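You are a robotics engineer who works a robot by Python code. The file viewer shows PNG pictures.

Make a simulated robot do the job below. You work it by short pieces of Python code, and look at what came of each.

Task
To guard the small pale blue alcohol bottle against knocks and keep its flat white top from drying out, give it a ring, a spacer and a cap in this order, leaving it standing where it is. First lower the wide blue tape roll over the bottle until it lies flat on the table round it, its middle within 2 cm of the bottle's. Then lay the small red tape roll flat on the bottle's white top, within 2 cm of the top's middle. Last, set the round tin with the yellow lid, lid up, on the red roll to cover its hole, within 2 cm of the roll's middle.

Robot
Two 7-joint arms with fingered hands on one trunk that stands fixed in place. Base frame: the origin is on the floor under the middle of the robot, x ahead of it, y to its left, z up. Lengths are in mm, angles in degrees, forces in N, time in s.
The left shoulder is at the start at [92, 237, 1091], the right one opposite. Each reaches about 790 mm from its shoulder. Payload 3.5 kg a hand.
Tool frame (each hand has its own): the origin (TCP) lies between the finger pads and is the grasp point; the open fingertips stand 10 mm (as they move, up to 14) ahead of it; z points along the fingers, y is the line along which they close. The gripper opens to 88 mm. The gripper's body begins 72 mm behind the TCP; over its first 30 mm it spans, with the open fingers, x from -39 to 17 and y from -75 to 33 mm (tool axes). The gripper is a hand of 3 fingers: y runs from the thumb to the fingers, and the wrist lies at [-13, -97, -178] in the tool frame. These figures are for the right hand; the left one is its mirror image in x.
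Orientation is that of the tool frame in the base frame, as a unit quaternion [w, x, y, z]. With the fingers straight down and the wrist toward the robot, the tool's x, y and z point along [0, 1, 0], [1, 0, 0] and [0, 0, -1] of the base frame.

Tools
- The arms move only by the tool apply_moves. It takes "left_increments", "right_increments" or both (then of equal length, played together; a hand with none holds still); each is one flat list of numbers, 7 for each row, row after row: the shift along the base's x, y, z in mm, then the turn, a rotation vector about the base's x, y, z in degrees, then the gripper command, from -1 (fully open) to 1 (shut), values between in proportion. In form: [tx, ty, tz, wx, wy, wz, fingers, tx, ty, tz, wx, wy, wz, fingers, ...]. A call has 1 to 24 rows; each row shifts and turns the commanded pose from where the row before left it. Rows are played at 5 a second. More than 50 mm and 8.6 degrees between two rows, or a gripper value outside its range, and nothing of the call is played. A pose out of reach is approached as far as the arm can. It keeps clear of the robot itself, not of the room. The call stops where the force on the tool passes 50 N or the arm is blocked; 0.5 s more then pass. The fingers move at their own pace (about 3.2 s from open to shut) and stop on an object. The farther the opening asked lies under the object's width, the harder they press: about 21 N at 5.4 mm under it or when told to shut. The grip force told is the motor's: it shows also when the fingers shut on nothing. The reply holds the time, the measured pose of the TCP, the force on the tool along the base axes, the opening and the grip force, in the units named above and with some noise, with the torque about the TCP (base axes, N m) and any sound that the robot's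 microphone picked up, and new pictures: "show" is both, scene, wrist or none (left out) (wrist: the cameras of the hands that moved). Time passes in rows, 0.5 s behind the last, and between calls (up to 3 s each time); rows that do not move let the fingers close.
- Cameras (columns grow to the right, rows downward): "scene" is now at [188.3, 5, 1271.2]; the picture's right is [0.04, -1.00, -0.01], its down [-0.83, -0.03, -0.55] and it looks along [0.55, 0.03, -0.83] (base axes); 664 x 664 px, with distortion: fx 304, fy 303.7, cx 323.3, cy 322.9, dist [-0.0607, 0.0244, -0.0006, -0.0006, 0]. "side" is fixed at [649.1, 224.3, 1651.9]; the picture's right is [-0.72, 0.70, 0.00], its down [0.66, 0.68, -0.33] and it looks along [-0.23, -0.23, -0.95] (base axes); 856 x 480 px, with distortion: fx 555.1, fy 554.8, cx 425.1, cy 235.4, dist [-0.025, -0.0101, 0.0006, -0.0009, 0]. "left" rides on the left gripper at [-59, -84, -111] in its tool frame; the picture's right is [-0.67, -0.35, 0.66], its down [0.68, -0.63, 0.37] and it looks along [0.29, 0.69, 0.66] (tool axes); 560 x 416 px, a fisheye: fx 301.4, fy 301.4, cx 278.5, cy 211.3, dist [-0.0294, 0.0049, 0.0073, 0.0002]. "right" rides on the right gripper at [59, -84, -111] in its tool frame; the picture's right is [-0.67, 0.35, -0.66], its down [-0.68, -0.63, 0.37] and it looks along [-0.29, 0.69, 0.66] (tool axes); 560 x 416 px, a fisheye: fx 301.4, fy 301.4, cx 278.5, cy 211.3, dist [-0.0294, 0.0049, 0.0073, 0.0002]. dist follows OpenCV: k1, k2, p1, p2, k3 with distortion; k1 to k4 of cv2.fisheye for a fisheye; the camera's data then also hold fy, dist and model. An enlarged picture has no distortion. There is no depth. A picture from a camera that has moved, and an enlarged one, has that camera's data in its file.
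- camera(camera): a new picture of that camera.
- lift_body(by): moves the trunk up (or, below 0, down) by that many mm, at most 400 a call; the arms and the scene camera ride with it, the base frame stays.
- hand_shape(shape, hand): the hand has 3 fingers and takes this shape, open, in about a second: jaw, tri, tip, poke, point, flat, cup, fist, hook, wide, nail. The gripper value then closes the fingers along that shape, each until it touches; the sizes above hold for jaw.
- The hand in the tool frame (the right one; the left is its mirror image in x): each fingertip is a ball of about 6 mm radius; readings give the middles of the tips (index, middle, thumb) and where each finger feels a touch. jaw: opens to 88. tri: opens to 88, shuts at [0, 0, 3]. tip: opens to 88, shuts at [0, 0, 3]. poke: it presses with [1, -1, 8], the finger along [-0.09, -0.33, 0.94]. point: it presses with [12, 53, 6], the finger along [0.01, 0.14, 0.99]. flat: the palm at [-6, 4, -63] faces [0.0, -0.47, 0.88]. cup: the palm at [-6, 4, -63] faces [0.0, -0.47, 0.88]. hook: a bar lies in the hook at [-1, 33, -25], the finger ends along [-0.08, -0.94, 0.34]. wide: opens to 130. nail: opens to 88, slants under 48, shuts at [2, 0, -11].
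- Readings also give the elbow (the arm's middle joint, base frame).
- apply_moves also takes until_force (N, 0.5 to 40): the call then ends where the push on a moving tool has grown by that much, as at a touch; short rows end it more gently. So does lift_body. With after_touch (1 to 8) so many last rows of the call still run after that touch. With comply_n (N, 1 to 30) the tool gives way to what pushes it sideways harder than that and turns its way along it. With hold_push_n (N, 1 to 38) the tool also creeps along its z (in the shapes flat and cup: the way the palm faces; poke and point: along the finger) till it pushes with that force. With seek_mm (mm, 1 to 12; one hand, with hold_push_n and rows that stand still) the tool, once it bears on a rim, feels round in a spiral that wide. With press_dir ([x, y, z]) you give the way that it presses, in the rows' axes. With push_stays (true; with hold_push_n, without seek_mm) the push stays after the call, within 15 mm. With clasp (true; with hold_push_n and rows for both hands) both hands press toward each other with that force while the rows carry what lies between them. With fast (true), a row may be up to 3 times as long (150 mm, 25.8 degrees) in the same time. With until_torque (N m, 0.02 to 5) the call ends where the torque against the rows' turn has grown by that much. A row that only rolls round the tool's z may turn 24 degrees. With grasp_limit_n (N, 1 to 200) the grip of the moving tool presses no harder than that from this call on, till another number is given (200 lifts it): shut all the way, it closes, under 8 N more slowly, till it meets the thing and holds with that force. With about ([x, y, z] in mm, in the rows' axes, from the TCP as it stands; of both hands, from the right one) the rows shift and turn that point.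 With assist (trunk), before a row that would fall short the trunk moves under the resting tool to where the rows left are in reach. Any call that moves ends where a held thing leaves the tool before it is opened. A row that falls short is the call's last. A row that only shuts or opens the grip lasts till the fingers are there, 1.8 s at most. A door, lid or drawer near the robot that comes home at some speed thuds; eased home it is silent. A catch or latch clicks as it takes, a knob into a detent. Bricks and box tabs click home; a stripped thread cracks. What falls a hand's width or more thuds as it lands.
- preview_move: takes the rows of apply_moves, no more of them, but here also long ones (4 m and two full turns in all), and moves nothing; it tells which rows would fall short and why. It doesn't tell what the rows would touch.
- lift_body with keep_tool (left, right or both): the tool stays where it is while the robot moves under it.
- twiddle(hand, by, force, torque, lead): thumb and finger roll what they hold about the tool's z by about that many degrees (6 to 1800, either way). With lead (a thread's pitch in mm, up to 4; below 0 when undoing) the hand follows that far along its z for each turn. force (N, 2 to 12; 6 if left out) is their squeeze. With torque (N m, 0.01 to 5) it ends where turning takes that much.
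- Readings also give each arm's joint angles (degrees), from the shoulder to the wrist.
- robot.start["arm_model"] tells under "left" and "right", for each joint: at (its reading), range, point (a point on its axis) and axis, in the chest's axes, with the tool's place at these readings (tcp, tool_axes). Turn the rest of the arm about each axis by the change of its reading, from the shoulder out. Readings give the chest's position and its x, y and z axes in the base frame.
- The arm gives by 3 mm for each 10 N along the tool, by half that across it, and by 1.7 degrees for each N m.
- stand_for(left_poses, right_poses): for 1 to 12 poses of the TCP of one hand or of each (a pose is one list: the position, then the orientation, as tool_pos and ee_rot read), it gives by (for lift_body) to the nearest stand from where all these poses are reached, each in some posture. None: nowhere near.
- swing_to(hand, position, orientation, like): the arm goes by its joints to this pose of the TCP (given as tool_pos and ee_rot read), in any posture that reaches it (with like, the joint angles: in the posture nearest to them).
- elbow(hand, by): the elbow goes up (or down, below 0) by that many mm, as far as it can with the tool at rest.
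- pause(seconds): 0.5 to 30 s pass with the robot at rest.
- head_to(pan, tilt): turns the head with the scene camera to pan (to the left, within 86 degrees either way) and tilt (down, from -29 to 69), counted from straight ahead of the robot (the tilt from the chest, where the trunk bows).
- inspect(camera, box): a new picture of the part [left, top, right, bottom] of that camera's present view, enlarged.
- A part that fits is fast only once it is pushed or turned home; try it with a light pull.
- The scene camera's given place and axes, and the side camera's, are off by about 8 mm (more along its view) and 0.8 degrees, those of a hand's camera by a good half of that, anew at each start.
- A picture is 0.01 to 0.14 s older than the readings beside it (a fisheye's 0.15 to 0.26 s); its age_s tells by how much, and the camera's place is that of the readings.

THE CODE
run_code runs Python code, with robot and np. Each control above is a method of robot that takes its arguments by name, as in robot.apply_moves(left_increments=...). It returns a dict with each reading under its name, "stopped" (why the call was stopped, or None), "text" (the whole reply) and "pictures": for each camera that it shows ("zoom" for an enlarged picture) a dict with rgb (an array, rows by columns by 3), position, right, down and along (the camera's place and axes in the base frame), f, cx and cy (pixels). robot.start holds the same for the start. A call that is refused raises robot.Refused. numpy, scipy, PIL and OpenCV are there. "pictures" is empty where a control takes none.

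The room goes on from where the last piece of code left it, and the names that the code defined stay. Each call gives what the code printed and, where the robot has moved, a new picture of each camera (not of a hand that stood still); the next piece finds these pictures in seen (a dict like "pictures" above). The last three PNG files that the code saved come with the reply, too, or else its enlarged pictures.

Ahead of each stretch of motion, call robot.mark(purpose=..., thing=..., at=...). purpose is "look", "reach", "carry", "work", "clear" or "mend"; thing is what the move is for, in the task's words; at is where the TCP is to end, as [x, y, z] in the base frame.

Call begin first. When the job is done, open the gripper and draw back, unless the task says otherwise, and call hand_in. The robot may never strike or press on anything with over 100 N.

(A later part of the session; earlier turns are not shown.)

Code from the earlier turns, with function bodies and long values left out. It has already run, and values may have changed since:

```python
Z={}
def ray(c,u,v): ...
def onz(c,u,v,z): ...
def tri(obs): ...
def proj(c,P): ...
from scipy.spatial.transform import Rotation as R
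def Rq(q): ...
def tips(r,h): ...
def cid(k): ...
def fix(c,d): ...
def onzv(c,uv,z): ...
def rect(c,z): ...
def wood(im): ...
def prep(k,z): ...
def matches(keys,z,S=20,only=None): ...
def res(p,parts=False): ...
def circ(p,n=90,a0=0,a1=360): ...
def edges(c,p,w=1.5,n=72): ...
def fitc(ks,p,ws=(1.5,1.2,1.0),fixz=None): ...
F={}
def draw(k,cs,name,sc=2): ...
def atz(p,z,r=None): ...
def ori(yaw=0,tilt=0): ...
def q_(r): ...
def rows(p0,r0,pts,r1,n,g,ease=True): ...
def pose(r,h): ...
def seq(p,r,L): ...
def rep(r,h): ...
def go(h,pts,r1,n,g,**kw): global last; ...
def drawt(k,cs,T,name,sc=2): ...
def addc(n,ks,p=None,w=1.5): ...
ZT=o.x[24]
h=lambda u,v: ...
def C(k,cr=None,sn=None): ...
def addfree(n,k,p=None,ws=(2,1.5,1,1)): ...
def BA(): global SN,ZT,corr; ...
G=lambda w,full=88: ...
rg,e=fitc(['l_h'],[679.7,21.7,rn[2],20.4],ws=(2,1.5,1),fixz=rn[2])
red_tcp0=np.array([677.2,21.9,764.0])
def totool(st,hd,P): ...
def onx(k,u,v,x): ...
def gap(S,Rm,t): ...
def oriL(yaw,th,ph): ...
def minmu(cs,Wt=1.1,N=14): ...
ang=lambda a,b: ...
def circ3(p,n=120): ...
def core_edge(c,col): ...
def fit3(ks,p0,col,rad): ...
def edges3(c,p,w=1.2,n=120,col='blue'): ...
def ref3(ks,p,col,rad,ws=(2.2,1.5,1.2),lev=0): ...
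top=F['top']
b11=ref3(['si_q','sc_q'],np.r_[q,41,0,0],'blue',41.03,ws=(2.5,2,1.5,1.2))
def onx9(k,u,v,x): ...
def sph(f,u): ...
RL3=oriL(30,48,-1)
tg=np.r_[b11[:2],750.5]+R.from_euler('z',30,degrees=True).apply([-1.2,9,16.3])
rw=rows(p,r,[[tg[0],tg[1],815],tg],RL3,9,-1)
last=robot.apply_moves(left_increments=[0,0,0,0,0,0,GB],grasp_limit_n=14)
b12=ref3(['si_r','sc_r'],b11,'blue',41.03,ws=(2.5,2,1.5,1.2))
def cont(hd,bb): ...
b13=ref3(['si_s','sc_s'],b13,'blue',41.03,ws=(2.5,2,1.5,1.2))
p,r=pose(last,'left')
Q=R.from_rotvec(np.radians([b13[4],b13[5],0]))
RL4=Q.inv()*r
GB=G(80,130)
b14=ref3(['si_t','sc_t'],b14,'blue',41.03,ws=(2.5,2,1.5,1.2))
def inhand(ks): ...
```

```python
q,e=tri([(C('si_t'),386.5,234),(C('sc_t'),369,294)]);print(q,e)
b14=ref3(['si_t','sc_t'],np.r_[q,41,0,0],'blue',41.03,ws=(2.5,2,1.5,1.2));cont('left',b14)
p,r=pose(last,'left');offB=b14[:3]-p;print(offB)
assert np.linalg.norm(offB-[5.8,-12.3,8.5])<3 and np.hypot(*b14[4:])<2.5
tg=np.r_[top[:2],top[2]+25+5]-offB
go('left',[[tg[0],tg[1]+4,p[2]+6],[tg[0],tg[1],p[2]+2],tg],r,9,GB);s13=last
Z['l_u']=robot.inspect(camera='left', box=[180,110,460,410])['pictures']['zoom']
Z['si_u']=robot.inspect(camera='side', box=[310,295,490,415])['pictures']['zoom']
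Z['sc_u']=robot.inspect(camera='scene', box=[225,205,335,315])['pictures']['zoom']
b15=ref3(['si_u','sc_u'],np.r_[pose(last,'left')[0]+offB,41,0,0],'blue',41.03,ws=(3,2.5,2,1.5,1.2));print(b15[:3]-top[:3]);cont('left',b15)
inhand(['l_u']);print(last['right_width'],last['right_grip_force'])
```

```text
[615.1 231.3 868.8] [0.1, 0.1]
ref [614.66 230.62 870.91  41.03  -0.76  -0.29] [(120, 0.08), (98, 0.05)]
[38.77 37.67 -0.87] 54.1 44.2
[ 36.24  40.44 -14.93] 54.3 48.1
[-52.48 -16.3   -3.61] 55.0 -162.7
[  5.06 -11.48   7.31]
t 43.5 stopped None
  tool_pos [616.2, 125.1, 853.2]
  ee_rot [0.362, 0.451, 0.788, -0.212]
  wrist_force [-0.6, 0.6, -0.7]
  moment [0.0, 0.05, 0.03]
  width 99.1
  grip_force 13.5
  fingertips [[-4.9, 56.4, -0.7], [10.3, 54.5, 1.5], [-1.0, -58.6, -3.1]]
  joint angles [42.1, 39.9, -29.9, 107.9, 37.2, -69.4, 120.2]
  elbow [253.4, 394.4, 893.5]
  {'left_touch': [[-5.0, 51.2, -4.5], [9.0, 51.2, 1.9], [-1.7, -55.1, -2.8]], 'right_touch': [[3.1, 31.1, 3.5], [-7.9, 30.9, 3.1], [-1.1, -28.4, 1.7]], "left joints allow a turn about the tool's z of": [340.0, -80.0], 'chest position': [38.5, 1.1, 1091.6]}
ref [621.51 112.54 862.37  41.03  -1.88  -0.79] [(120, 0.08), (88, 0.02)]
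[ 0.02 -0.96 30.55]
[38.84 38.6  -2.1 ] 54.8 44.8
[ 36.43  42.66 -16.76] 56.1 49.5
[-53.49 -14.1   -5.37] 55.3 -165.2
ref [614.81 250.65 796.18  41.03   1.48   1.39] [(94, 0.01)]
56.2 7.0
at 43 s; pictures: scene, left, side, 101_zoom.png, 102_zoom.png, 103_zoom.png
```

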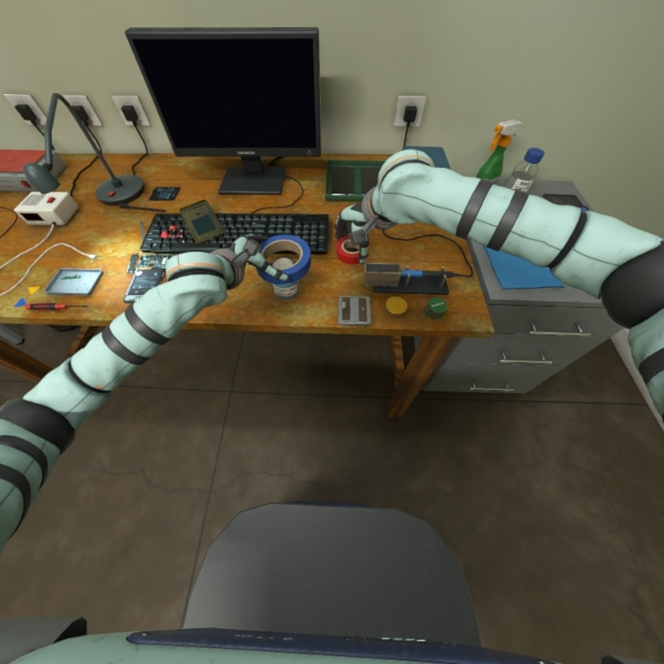

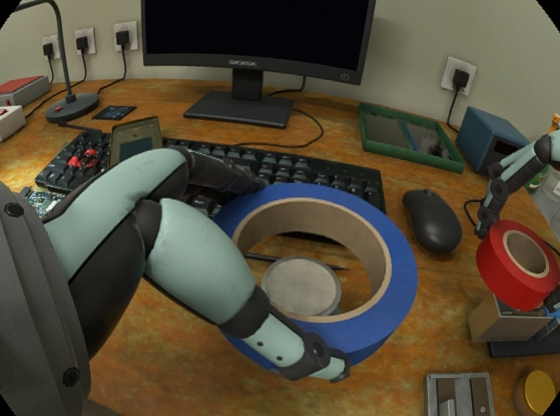

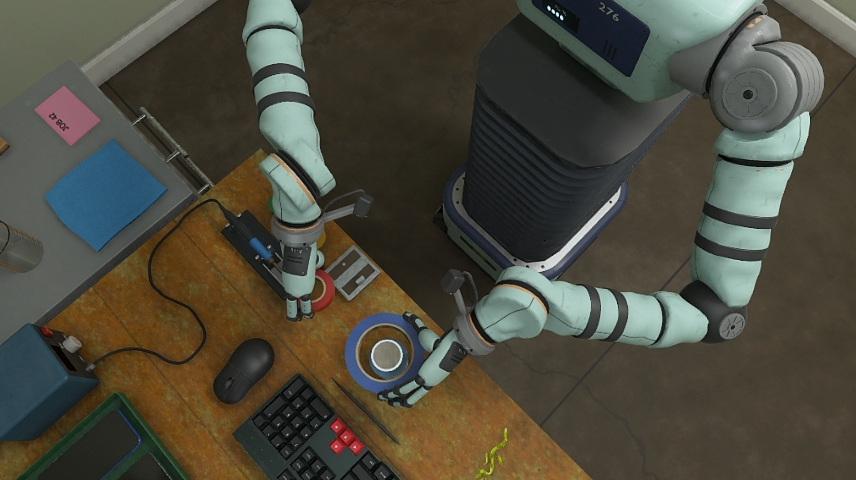

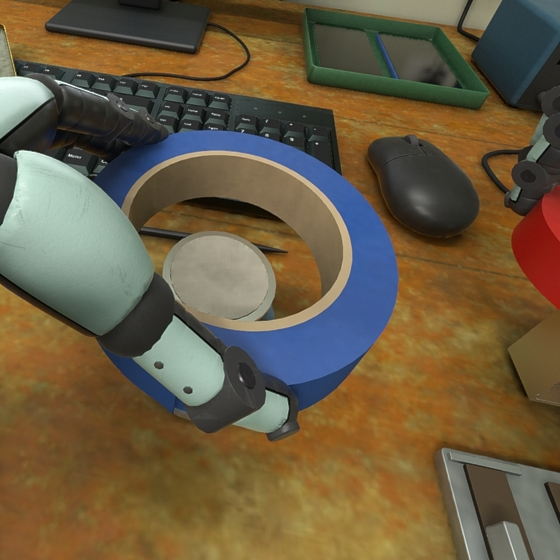

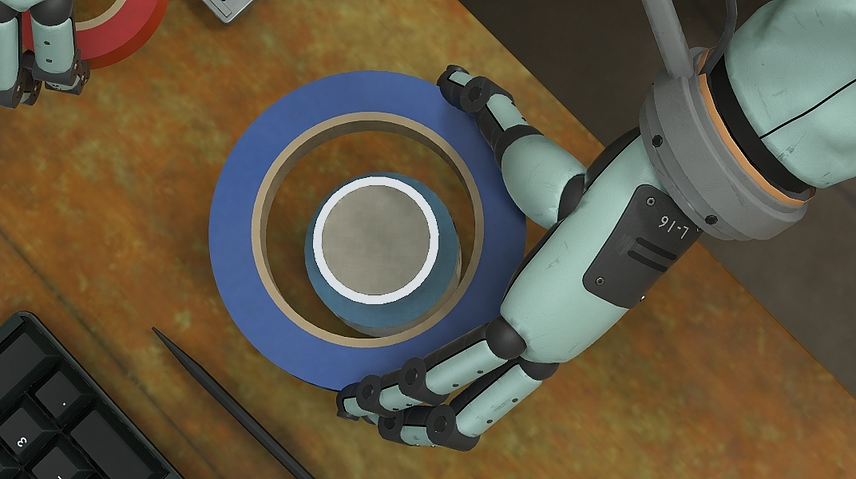

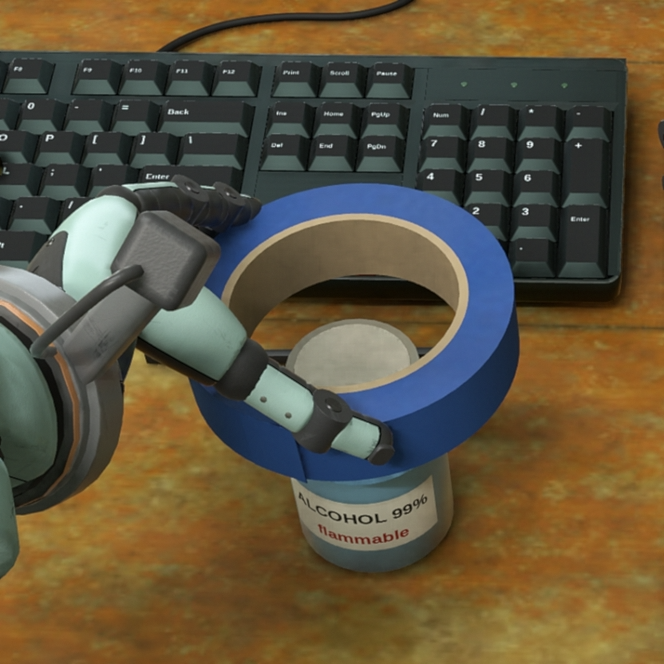

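```python
p,r=pose(last,'left')
go('left',[p+[0,0.8,-78]],r,8,GB)
assert last['stopped'] is None
last=robot.apply_moves(left_increments=[0,0,-3,0,0,0,GB, 0,0,-2.4,0,0,0,GB, 0,0,-1.8,0,0,0,GB, 0,0,-1.2,0,0,0,GB],until_force=2.5);rep(last,'left');s14=last
Z['l_v']=robot.inspect(camera='left', box=[180,110,460,410])['pictures']['zoom']
Z['si_v']=robot.inspect(camera='side', box=[310,305,490,425])['pictures']['zoom']
Z['sc_v']=robot.inspect(camera='scene', box=[225,230,335,340])['pictures']['zoom']
b16=ref3(['si_v','sc_v'],np.r_[top[:2],776.8,41,0,0],'blue',41.03,ws=(3,2.5,2,1.5,1.2));print(b16[:3]-top[:3]);cont('left',b16)
```

```text
t 45.5 stopped None
  tool_pos [614.8, 126.0, 775.4]
  ee_rot [0.361, 0.451, 0.788, -0.212]
  wrist_force [1.3, 0.4, -1.9]
  moment [0.02, 0.02, -0.02]
  width 99.8
  grip_force 14.1
  fingertips [[-4.9, 56.4, -0.7], [10.3, 54.5, 1.5], [-0.3, -57.7, -2.7]]
  joint angles [37.0, 36.3, -33.3, 99.2, 25.3, -55.7, 117.2]
  elbow [235.8, 382.3, 864.0]
  {'left_touch': [[-5.6, 50.8, -5.3], [9.2, 50.9, 1.8], [-2.0, -55.1, -1.4]], 'right_touch': [[4.1, 30.9, 3.1], [-7.6, 31.1, 3.5], [0.2, -28.9, 2.9]], "left joints allow a turn about the tool's z of": [330.0, -100.0], 'chest position': [37.8, 0.4, 1091.2]}
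t 47.1 stopped stopped in row 4 (left hand): the force on the tool changed by as much as was asked; the commanded pose now lies on the row's line, as far along as the tool got
  tool_pos [617.9, 126.7, 768.8]
  ee_rot [0.36, 0.451, 0.788, -0.213]
  wrist_force [0.1, 0.3, -0.8]
  moment [-0.02, 0.03, 0.0]
  width 100.3
  grip_force 14.2
  fingertips [[-6.1, 56.5, -0.8], [10.3, 54.5, 1.5], [-1.3, -58.2, -2.5]]
  joint angles [36.7, 35.9, -33.5, 98.1, 24.6, -54.3, 116.7]
  elbow [233.7, 381.3, 865.9]
  {'left_touch': [[-6.0, 51.6, -5.3], [9.1, 51.5, 2.3], [-1.9, -55.1, -2.1]], 'right_touch': [[4.2, 31.2, 4.7], [-8.3, 31.4, 2.7], [-1.4, -29.0, 2.5]], "left joints allow a turn about the tool's z of": [330.0, -110.0], 'chest position': [37.7, 0.4, 1091.2], 'stopped in row 4 (left hand)': "the force on the tool changed by as much as was asked; the commanded pose now lies on the row's line, as far along as the tool got"}
ref [622.2  113.82 776.53  41.03  -0.04  -0.06] [(120, 0.08), (57, 0.06)]
[  0.71   0.32 -55.29]
[40.33 38.94 -0.31] 56.1 44.0
[ 38.04  42.31 -16.71] 56.9 48.0
[-52.11 -14.46  -4.27] 54.1 -164.5
at 47 s; pictures: scene, left, side, 107_zoom.png, 108_zoom.png, 109_zoom.png
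```

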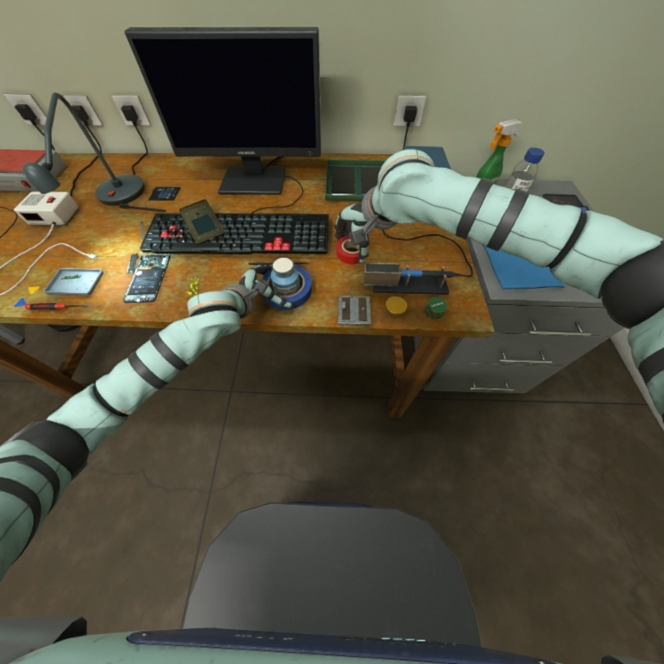

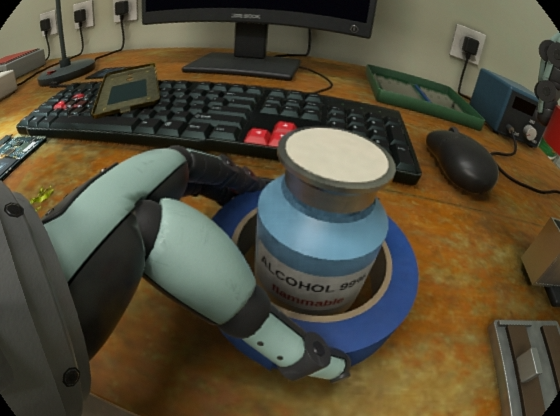

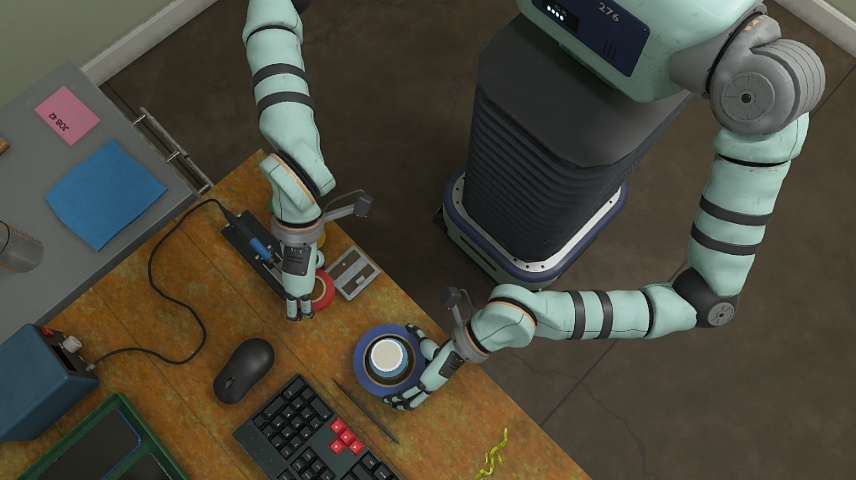

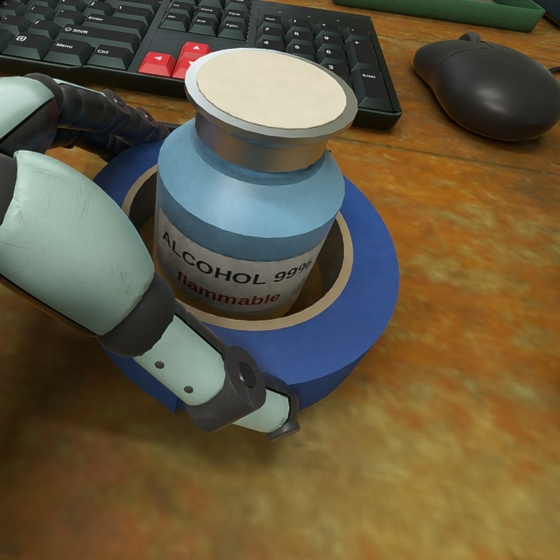

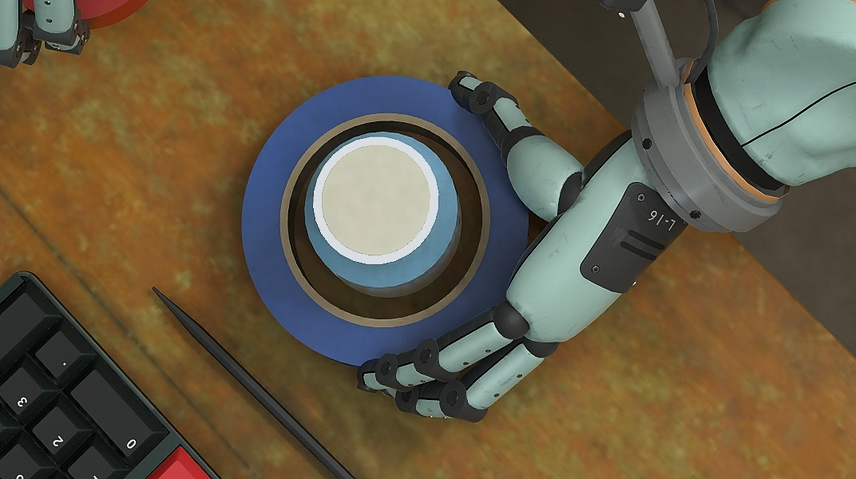

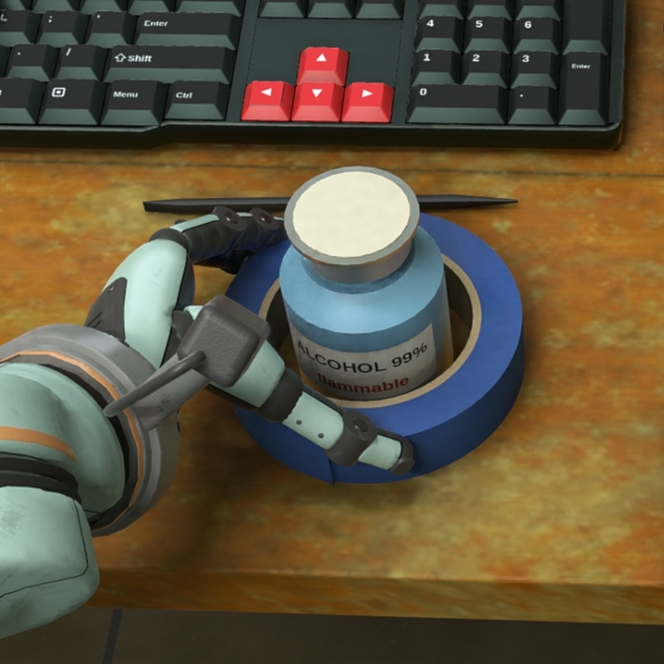

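```python
robot.mark(purpose='clear',thing='wide blue tape roll',at=[560,260,880])
p,r=pose(last,'left');GO=G(122,130)
last=robot.apply_moves(left_increments=[0,0,0,0,0,0,GO]+rows(p,r,[p+r.apply([0,0,-70]),[560,260,880]],r,8,GO));rep(last,'left');s15=last
Z['si_w']=robot.inspect(camera='side', box=[250,255,490,405])['pictures']['zoom']
Z['sc_w']=robot.inspect(camera='scene', box=[250,200,380,330])['pictures']['zoom']
Z['r_w']=robot.inspect(camera='right', box=[170,150,380,360])['pictures']['zoom']
b17=ref3(['si_w','sc_w'],b16,'blue',41.03);print(fitc(['si_w','sc_w'],F['top']))
pr,rr=pose(last,'right');print(pr,last['right_width'],last['right_grip_force'])
Z['r_tmp']=dict(Z['r_h'],rgb=Z['r_w']['rgb']);ref3(['r_tmp'],np.r_[rg[:3],20.4,0,0],'red',20.4)
rd=ref3(['si_w','sc_w'],np.r_[pr+rg[:3]-red_tcp0,20.4,2,1],'red',20.4,ws=(2.5,2,1.5,1.2));print(rd[:3]-pr)
```

```text
t 50.1 stopped None
  tool_pos [557.7, 259.9, 879.8]
  ee_rot [0.362, 0.45, 0.788, -0.213]
  wrist_force [-0.1, -0.3, 0.3]
  moment [-0.01, 0.0, -0.01]
  width 121.1
  grip_force 0.0
  fingertips [[-4.8, 66.6, -9.6], [9.5, 67.0, -6.9], [-0.1, -66.3, -9.2]]
  joint angles [25.2, 66.8, -17.9, 119.8, 50.0, -53.7, 115.5]
  elbow [169.0, 506.1, 964.0]
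  {'right_touch': [[3.5, 31.2, 4.2], [-7.8, 30.7, 2.7], [-0.7, -28.8, 2.1]], "left joints allow a turn about the tool's z of": [350.0, -60.0], 'chest position': [37.7, 0.1, 1091.4]}
ref [622.17 113.15 776.72  41.03   0.03  -0.06] [(120, 0.08), (86, 0.07)]
(array([621.38, 113.42, 831.75,  22.98]), 0.07)
[633.7 -23.7 868.7] 55.5 7.2
ref [679.67  22.57 769.85  20.4   -0.65   0.2 ] [(80, 0.0)]
ref [634.57 -24.38 875.28  20.4   -0.78  -0.07] [(56, 0.06), (70, 0.07)]
[ 0.87 -0.68  6.58]
at 50 s; pictures: scene, left, side, 112_zoom.png, 113_zoom.png, 114_zoom.png
```

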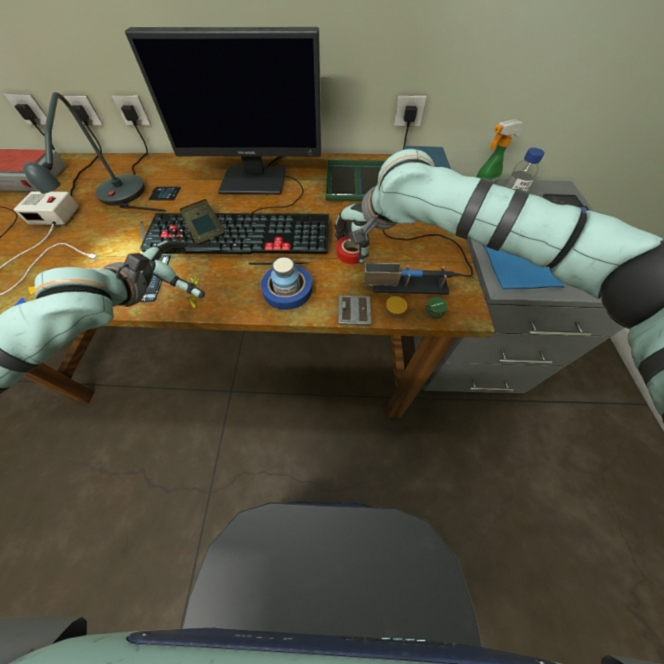

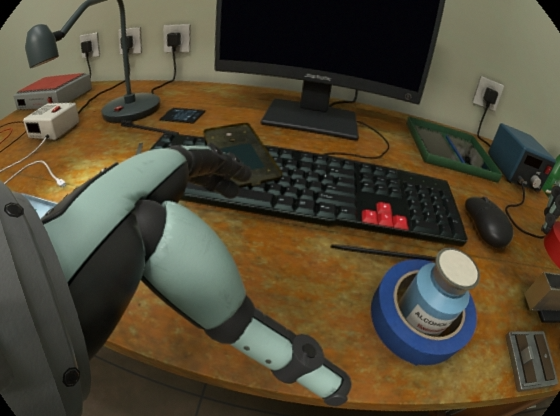

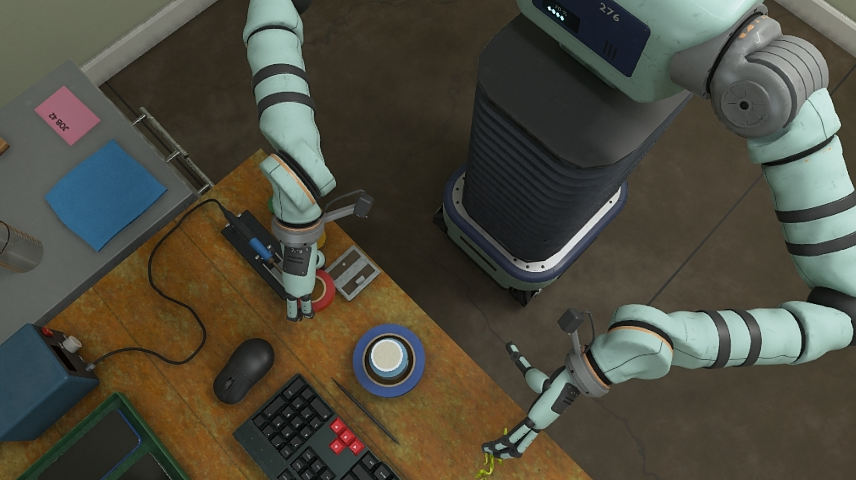

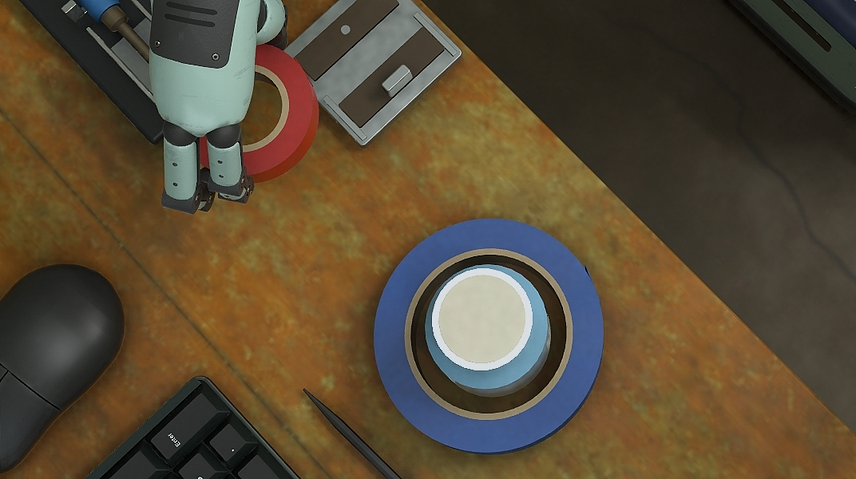

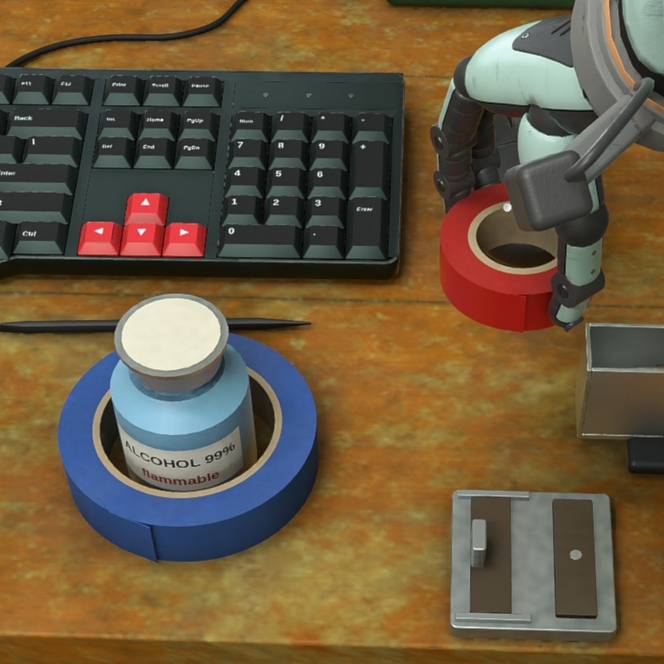

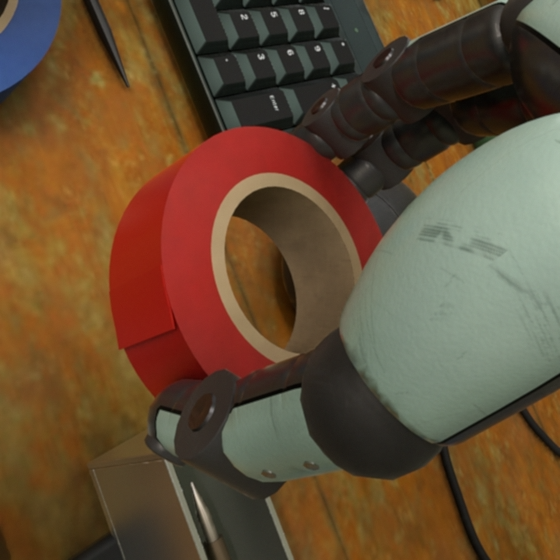

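```python
GR=G(44)
p,r=pose(last,'right');offR=rd[:3]-p
tg=np.array([621.4,113.45,857.5])-offR
robot.mark(purpose='carry',thing='small red tape roll',at=(tg-[0,0,6]).round(1).tolist())
go('right',[[tg[0],tg[1]-5,p[2]+2],[tg[0],tg[1],p[2]-2],tg],R.from_rotvec(np.radians([0.7,0,0]))*r,9,GR);s16=last
Z['si_x']=robot.inspect(camera='side', box=[320,305,460,395])['pictures']['zoom']
Z['sc_x']=robot.inspect(camera='scene', box=[235,215,335,315])['pictures']['zoom']
Z['l_x']=robot.inspect(camera='left', box=[390,160,540,330])['pictures']['zoom']
Z['r_x']=robot.inspect(camera='right', box=[170,150,380,360])['pictures']['zoom']
rd2=ref3(['si_x','sc_x','l_x'],np.r_[pose(last,'right')[0]+offR,20.4,0,0],'red',20.4,ws=(2.5,2,1.5,1.2));print(rd2[:3]-top[:3])
for k in ('si_x','l_x','r_x'): drawt(k,[circ3(rd2),top,circ3(b17)],[],k+'.png')
```

```text
t 52.4 stopped None
  tool_pos [620.1, 114.0, 851.5]
  ee_rot [-0.005, 0.483, 0.876, 0.002]
  wrist_force [-0.1, 0.6, 0.0]
  moment [0.0, 0.03, -0.01]
  width 55.5
  grip_force 7.4
  fingertips [[5.5, 35.2, 4.0], [-9.7, 35.2, 3.1], [0.5, -33.0, 1.3]]
  joint angles [92.3, 16.1, -70.1, 62.4, 76.0, -66.6, 57.1]
  elbow [390.9, -194.8, 1047.4]
  {'right_touch': [[4.2, 30.9, 4.3], [-8.3, 30.7, 2.5], [-1.0, -29.3, 2.4]], "right joints allow a turn about the tool's z of": [60.0, -50.0], 'chest position': [37.8, 0.6, 1091.4]}
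ref [621.59 113.07 857.35  20.4    0.06   0.26] [(37, 0.24), (69, 0.14), (120, 0.08)]
[ 0.1  -0.44 25.53]
at 52 s; pictures: scene, right, side, si_x.png, l_x.png, r_x.png
```

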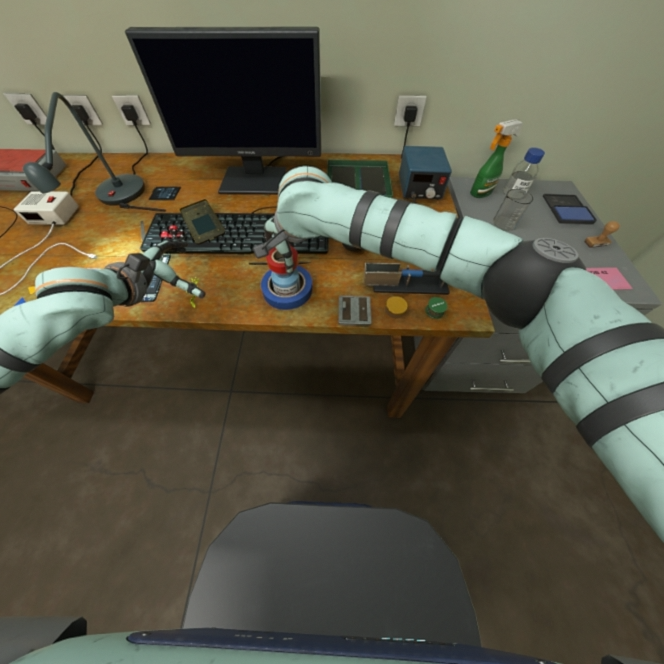

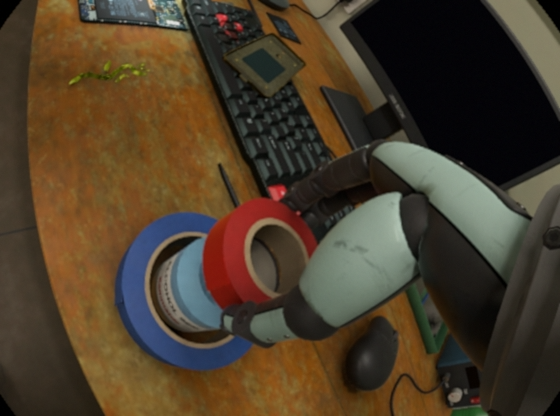

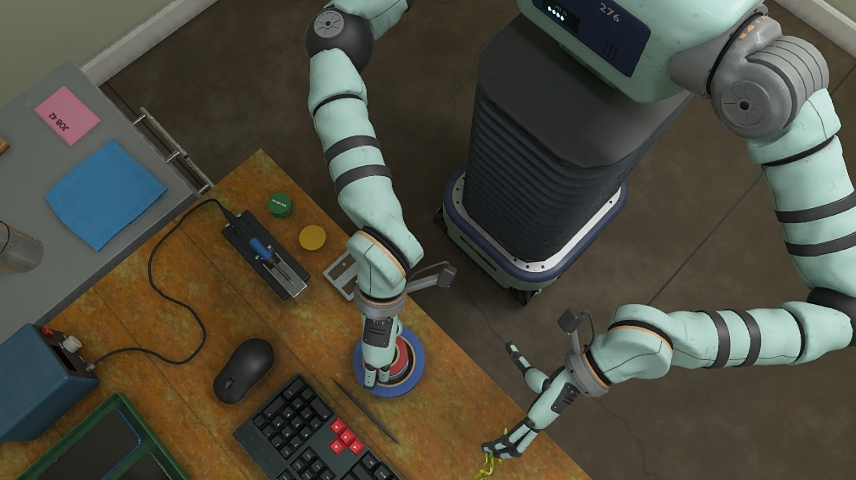

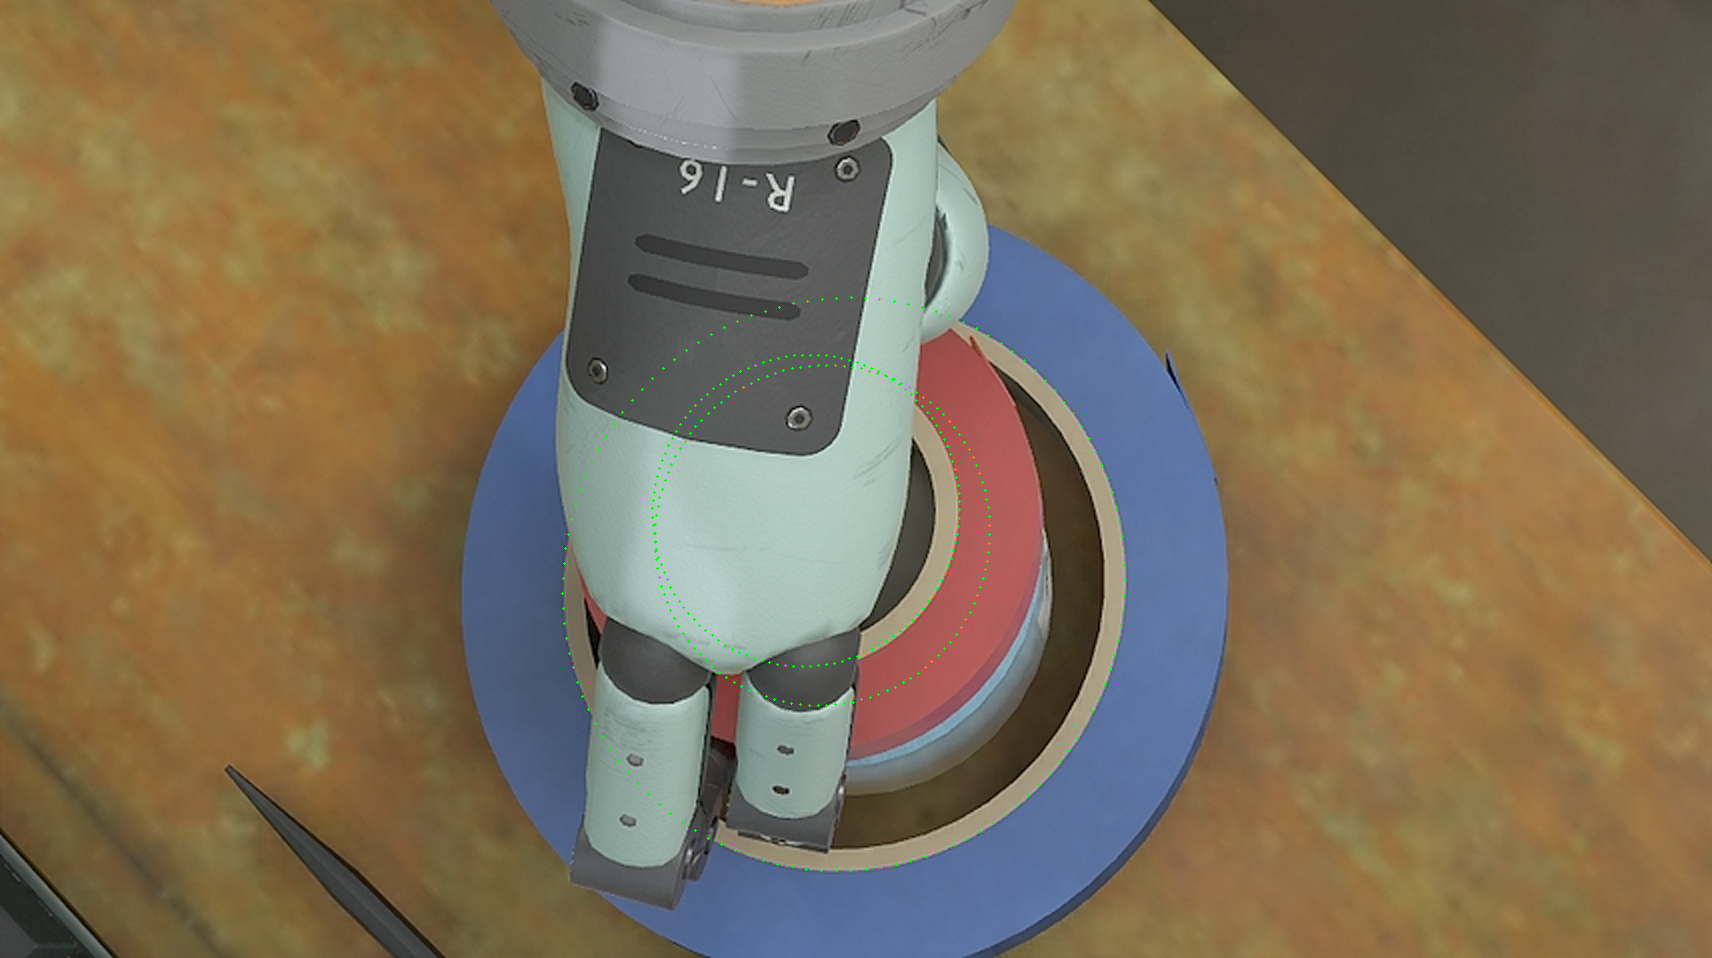

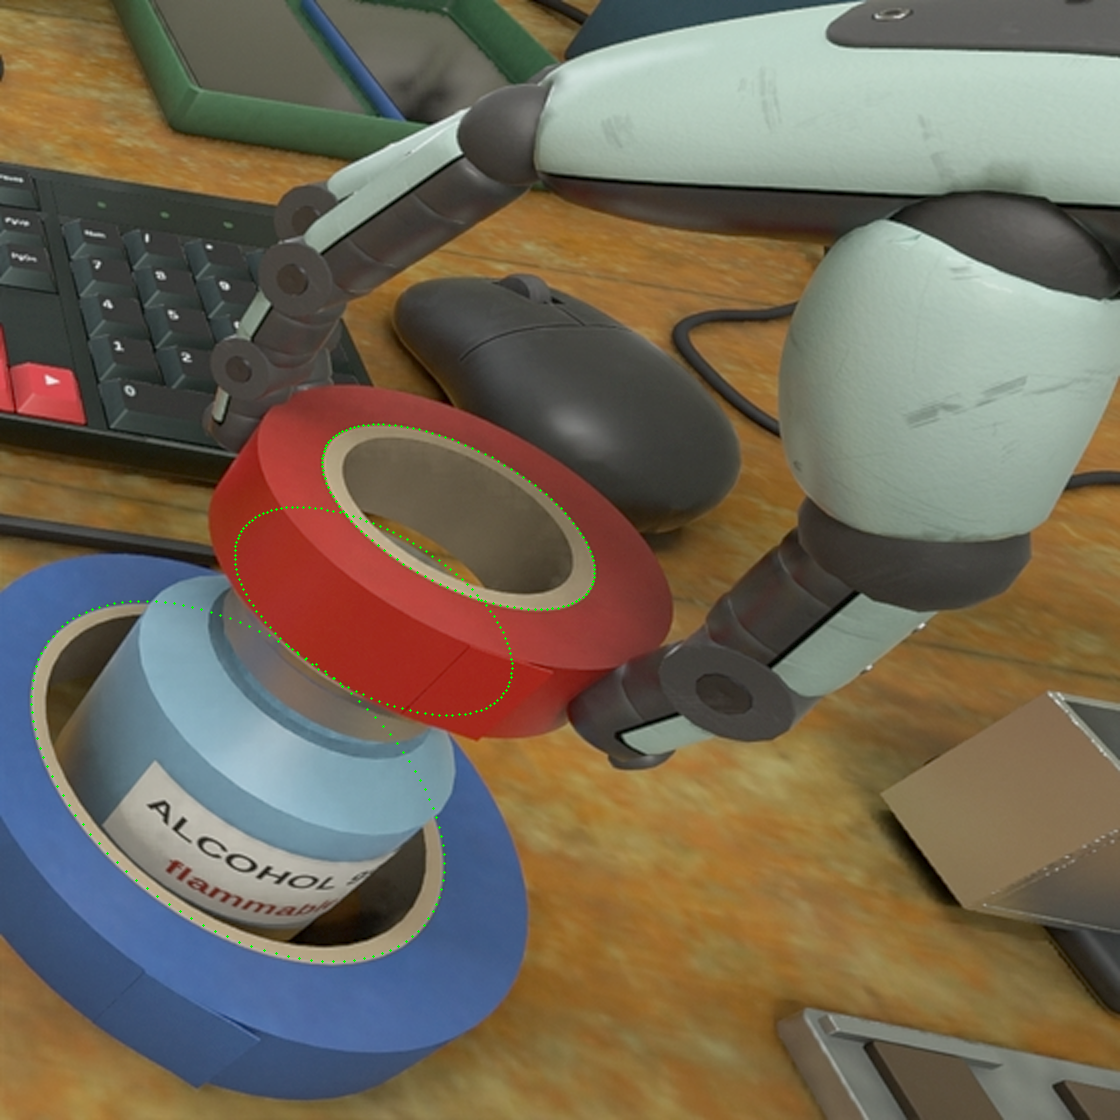

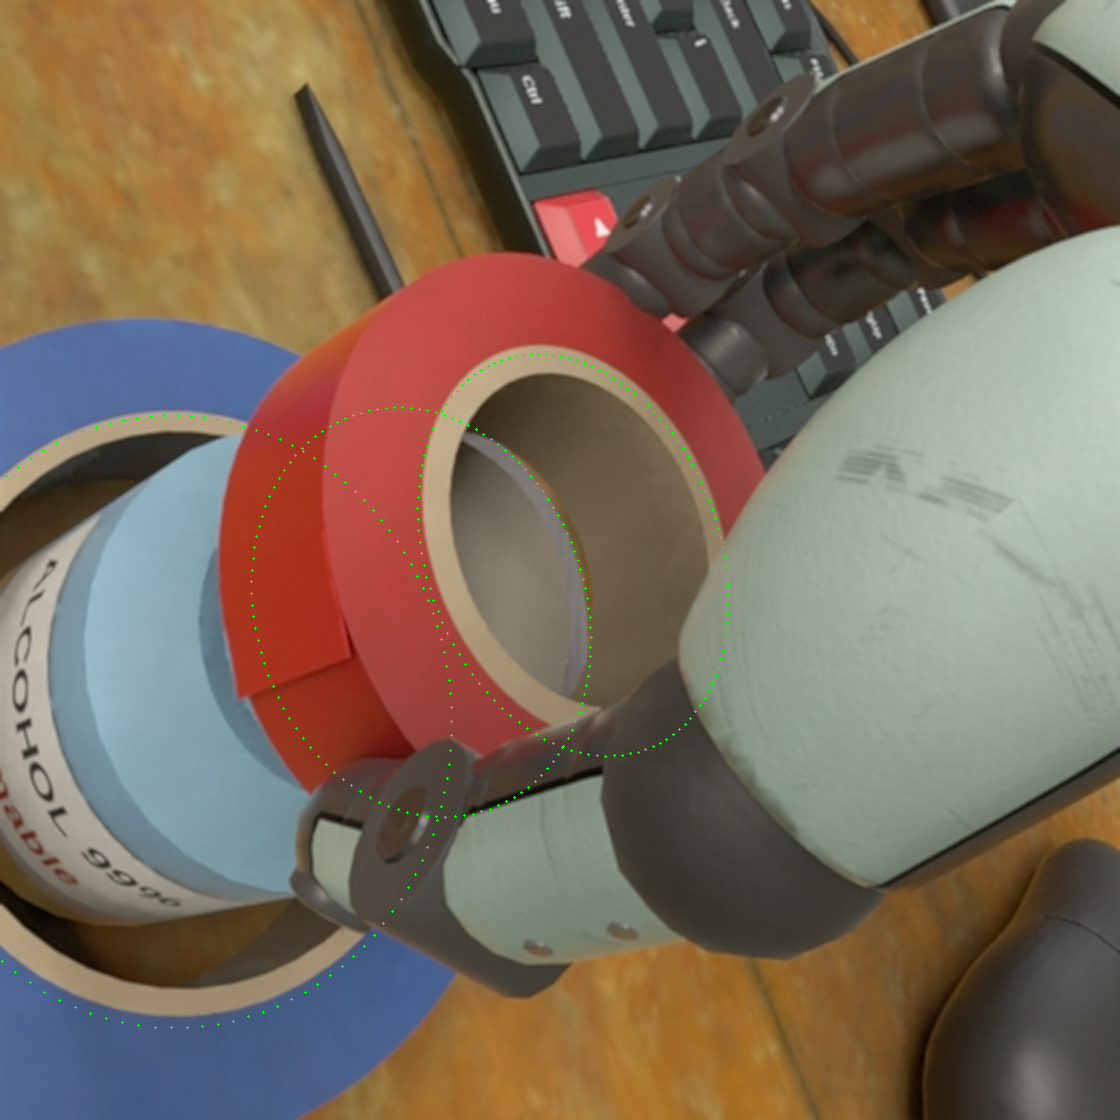

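```python
last=robot.apply_moves(right_increments=[0,0.3,-2.6,0,0,0,GR, 0,0.1,-2,0,0,0,GR, 0,0,-1.3,0,0,0,GR, 0,0,-0.9,0,0,0,GR],until_force=2.0);rep(last,'right');s17=last
Z['si_y']=robot.inspect(camera='side', box=[320,305,460,395])['pictures']['zoom']
Z['sc_y']=robot.inspect(camera='scene', box=[235,215,335,315])['pictures']['zoom']
Z['l_y']=robot.inspect(camera='left', box=[390,160,540,330])['pictures']['zoom']
rd3=ref3(['si_y','sc_y','l_y'],rd2-[0,0,6,0,0,0],'red',20.4,ws=(2.5,2,1.5,1.2));print(rd3[:3]-top[:3])
c=C('sc_b')
print('stand base',onz(c,250,321,ZT),onz(c,608,328,ZT),'holder',onz(c,234,341,ZT+8),onz(c,238,474,ZT))
print('shield',tri([(c,382,227),(C('si_b'),276,283)]),'spool',tri([(c,553,378),(C('si_b'),289,115)]),F['tin'])
```

```text
t 53.5 stopped None
  tool_pos [620.3, 114.4, 842.8]
  ee_rot [-0.006, 0.483, 0.876, 0.004]
  wrist_force [0.1, -0.3, 0.7]
  moment [0.01, 0.01, -0.03]
  width 55.5
  grip_force 6.8
  fingertips [[5.5, 35.2, 4.0], [-9.7, 35.2, 3.1], [0.5, -33.0, 1.3]]
  joint angles [91.8, 15.7, -70.4, 61.8, 75.3, -65.8, 56.8]
  elbow [390.9, -194.3, 1042.0]
  {'right_touch': [[4.3, 30.9, 4.7], [-7.8, 32.1, 2.6], [-0.9, -29.1, 3.2]], "right joints allow a turn about the tool's z of": [60.0, -50.0], 'chest position': [37.9, 1.6, 1091.4]}
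ref [621.89 113.69 850.97  20.4    0.06   0.06] [(37, 0.17), (70, 0.07), (120, 0.08)]
[ 0.4   0.19 19.15]
stand base [621.01 -80.27 751.82] [ 622.4  -249.71  751.82] holder [602.19 -70.87 759.82] [533.35 -70.59 751.82]
shield (array([ 636.1, -133.8,  802.4]), [0.3, 0.3]) spool (array([ 574.7, -209. ,  773.8]), [0.3, 0.3]) [ 574.42 -124.06  770.     22.32]
at 53 s; pictures: scene, right, side, 123_zoom.png, 124_zoom.png, 125_zoom.png
```

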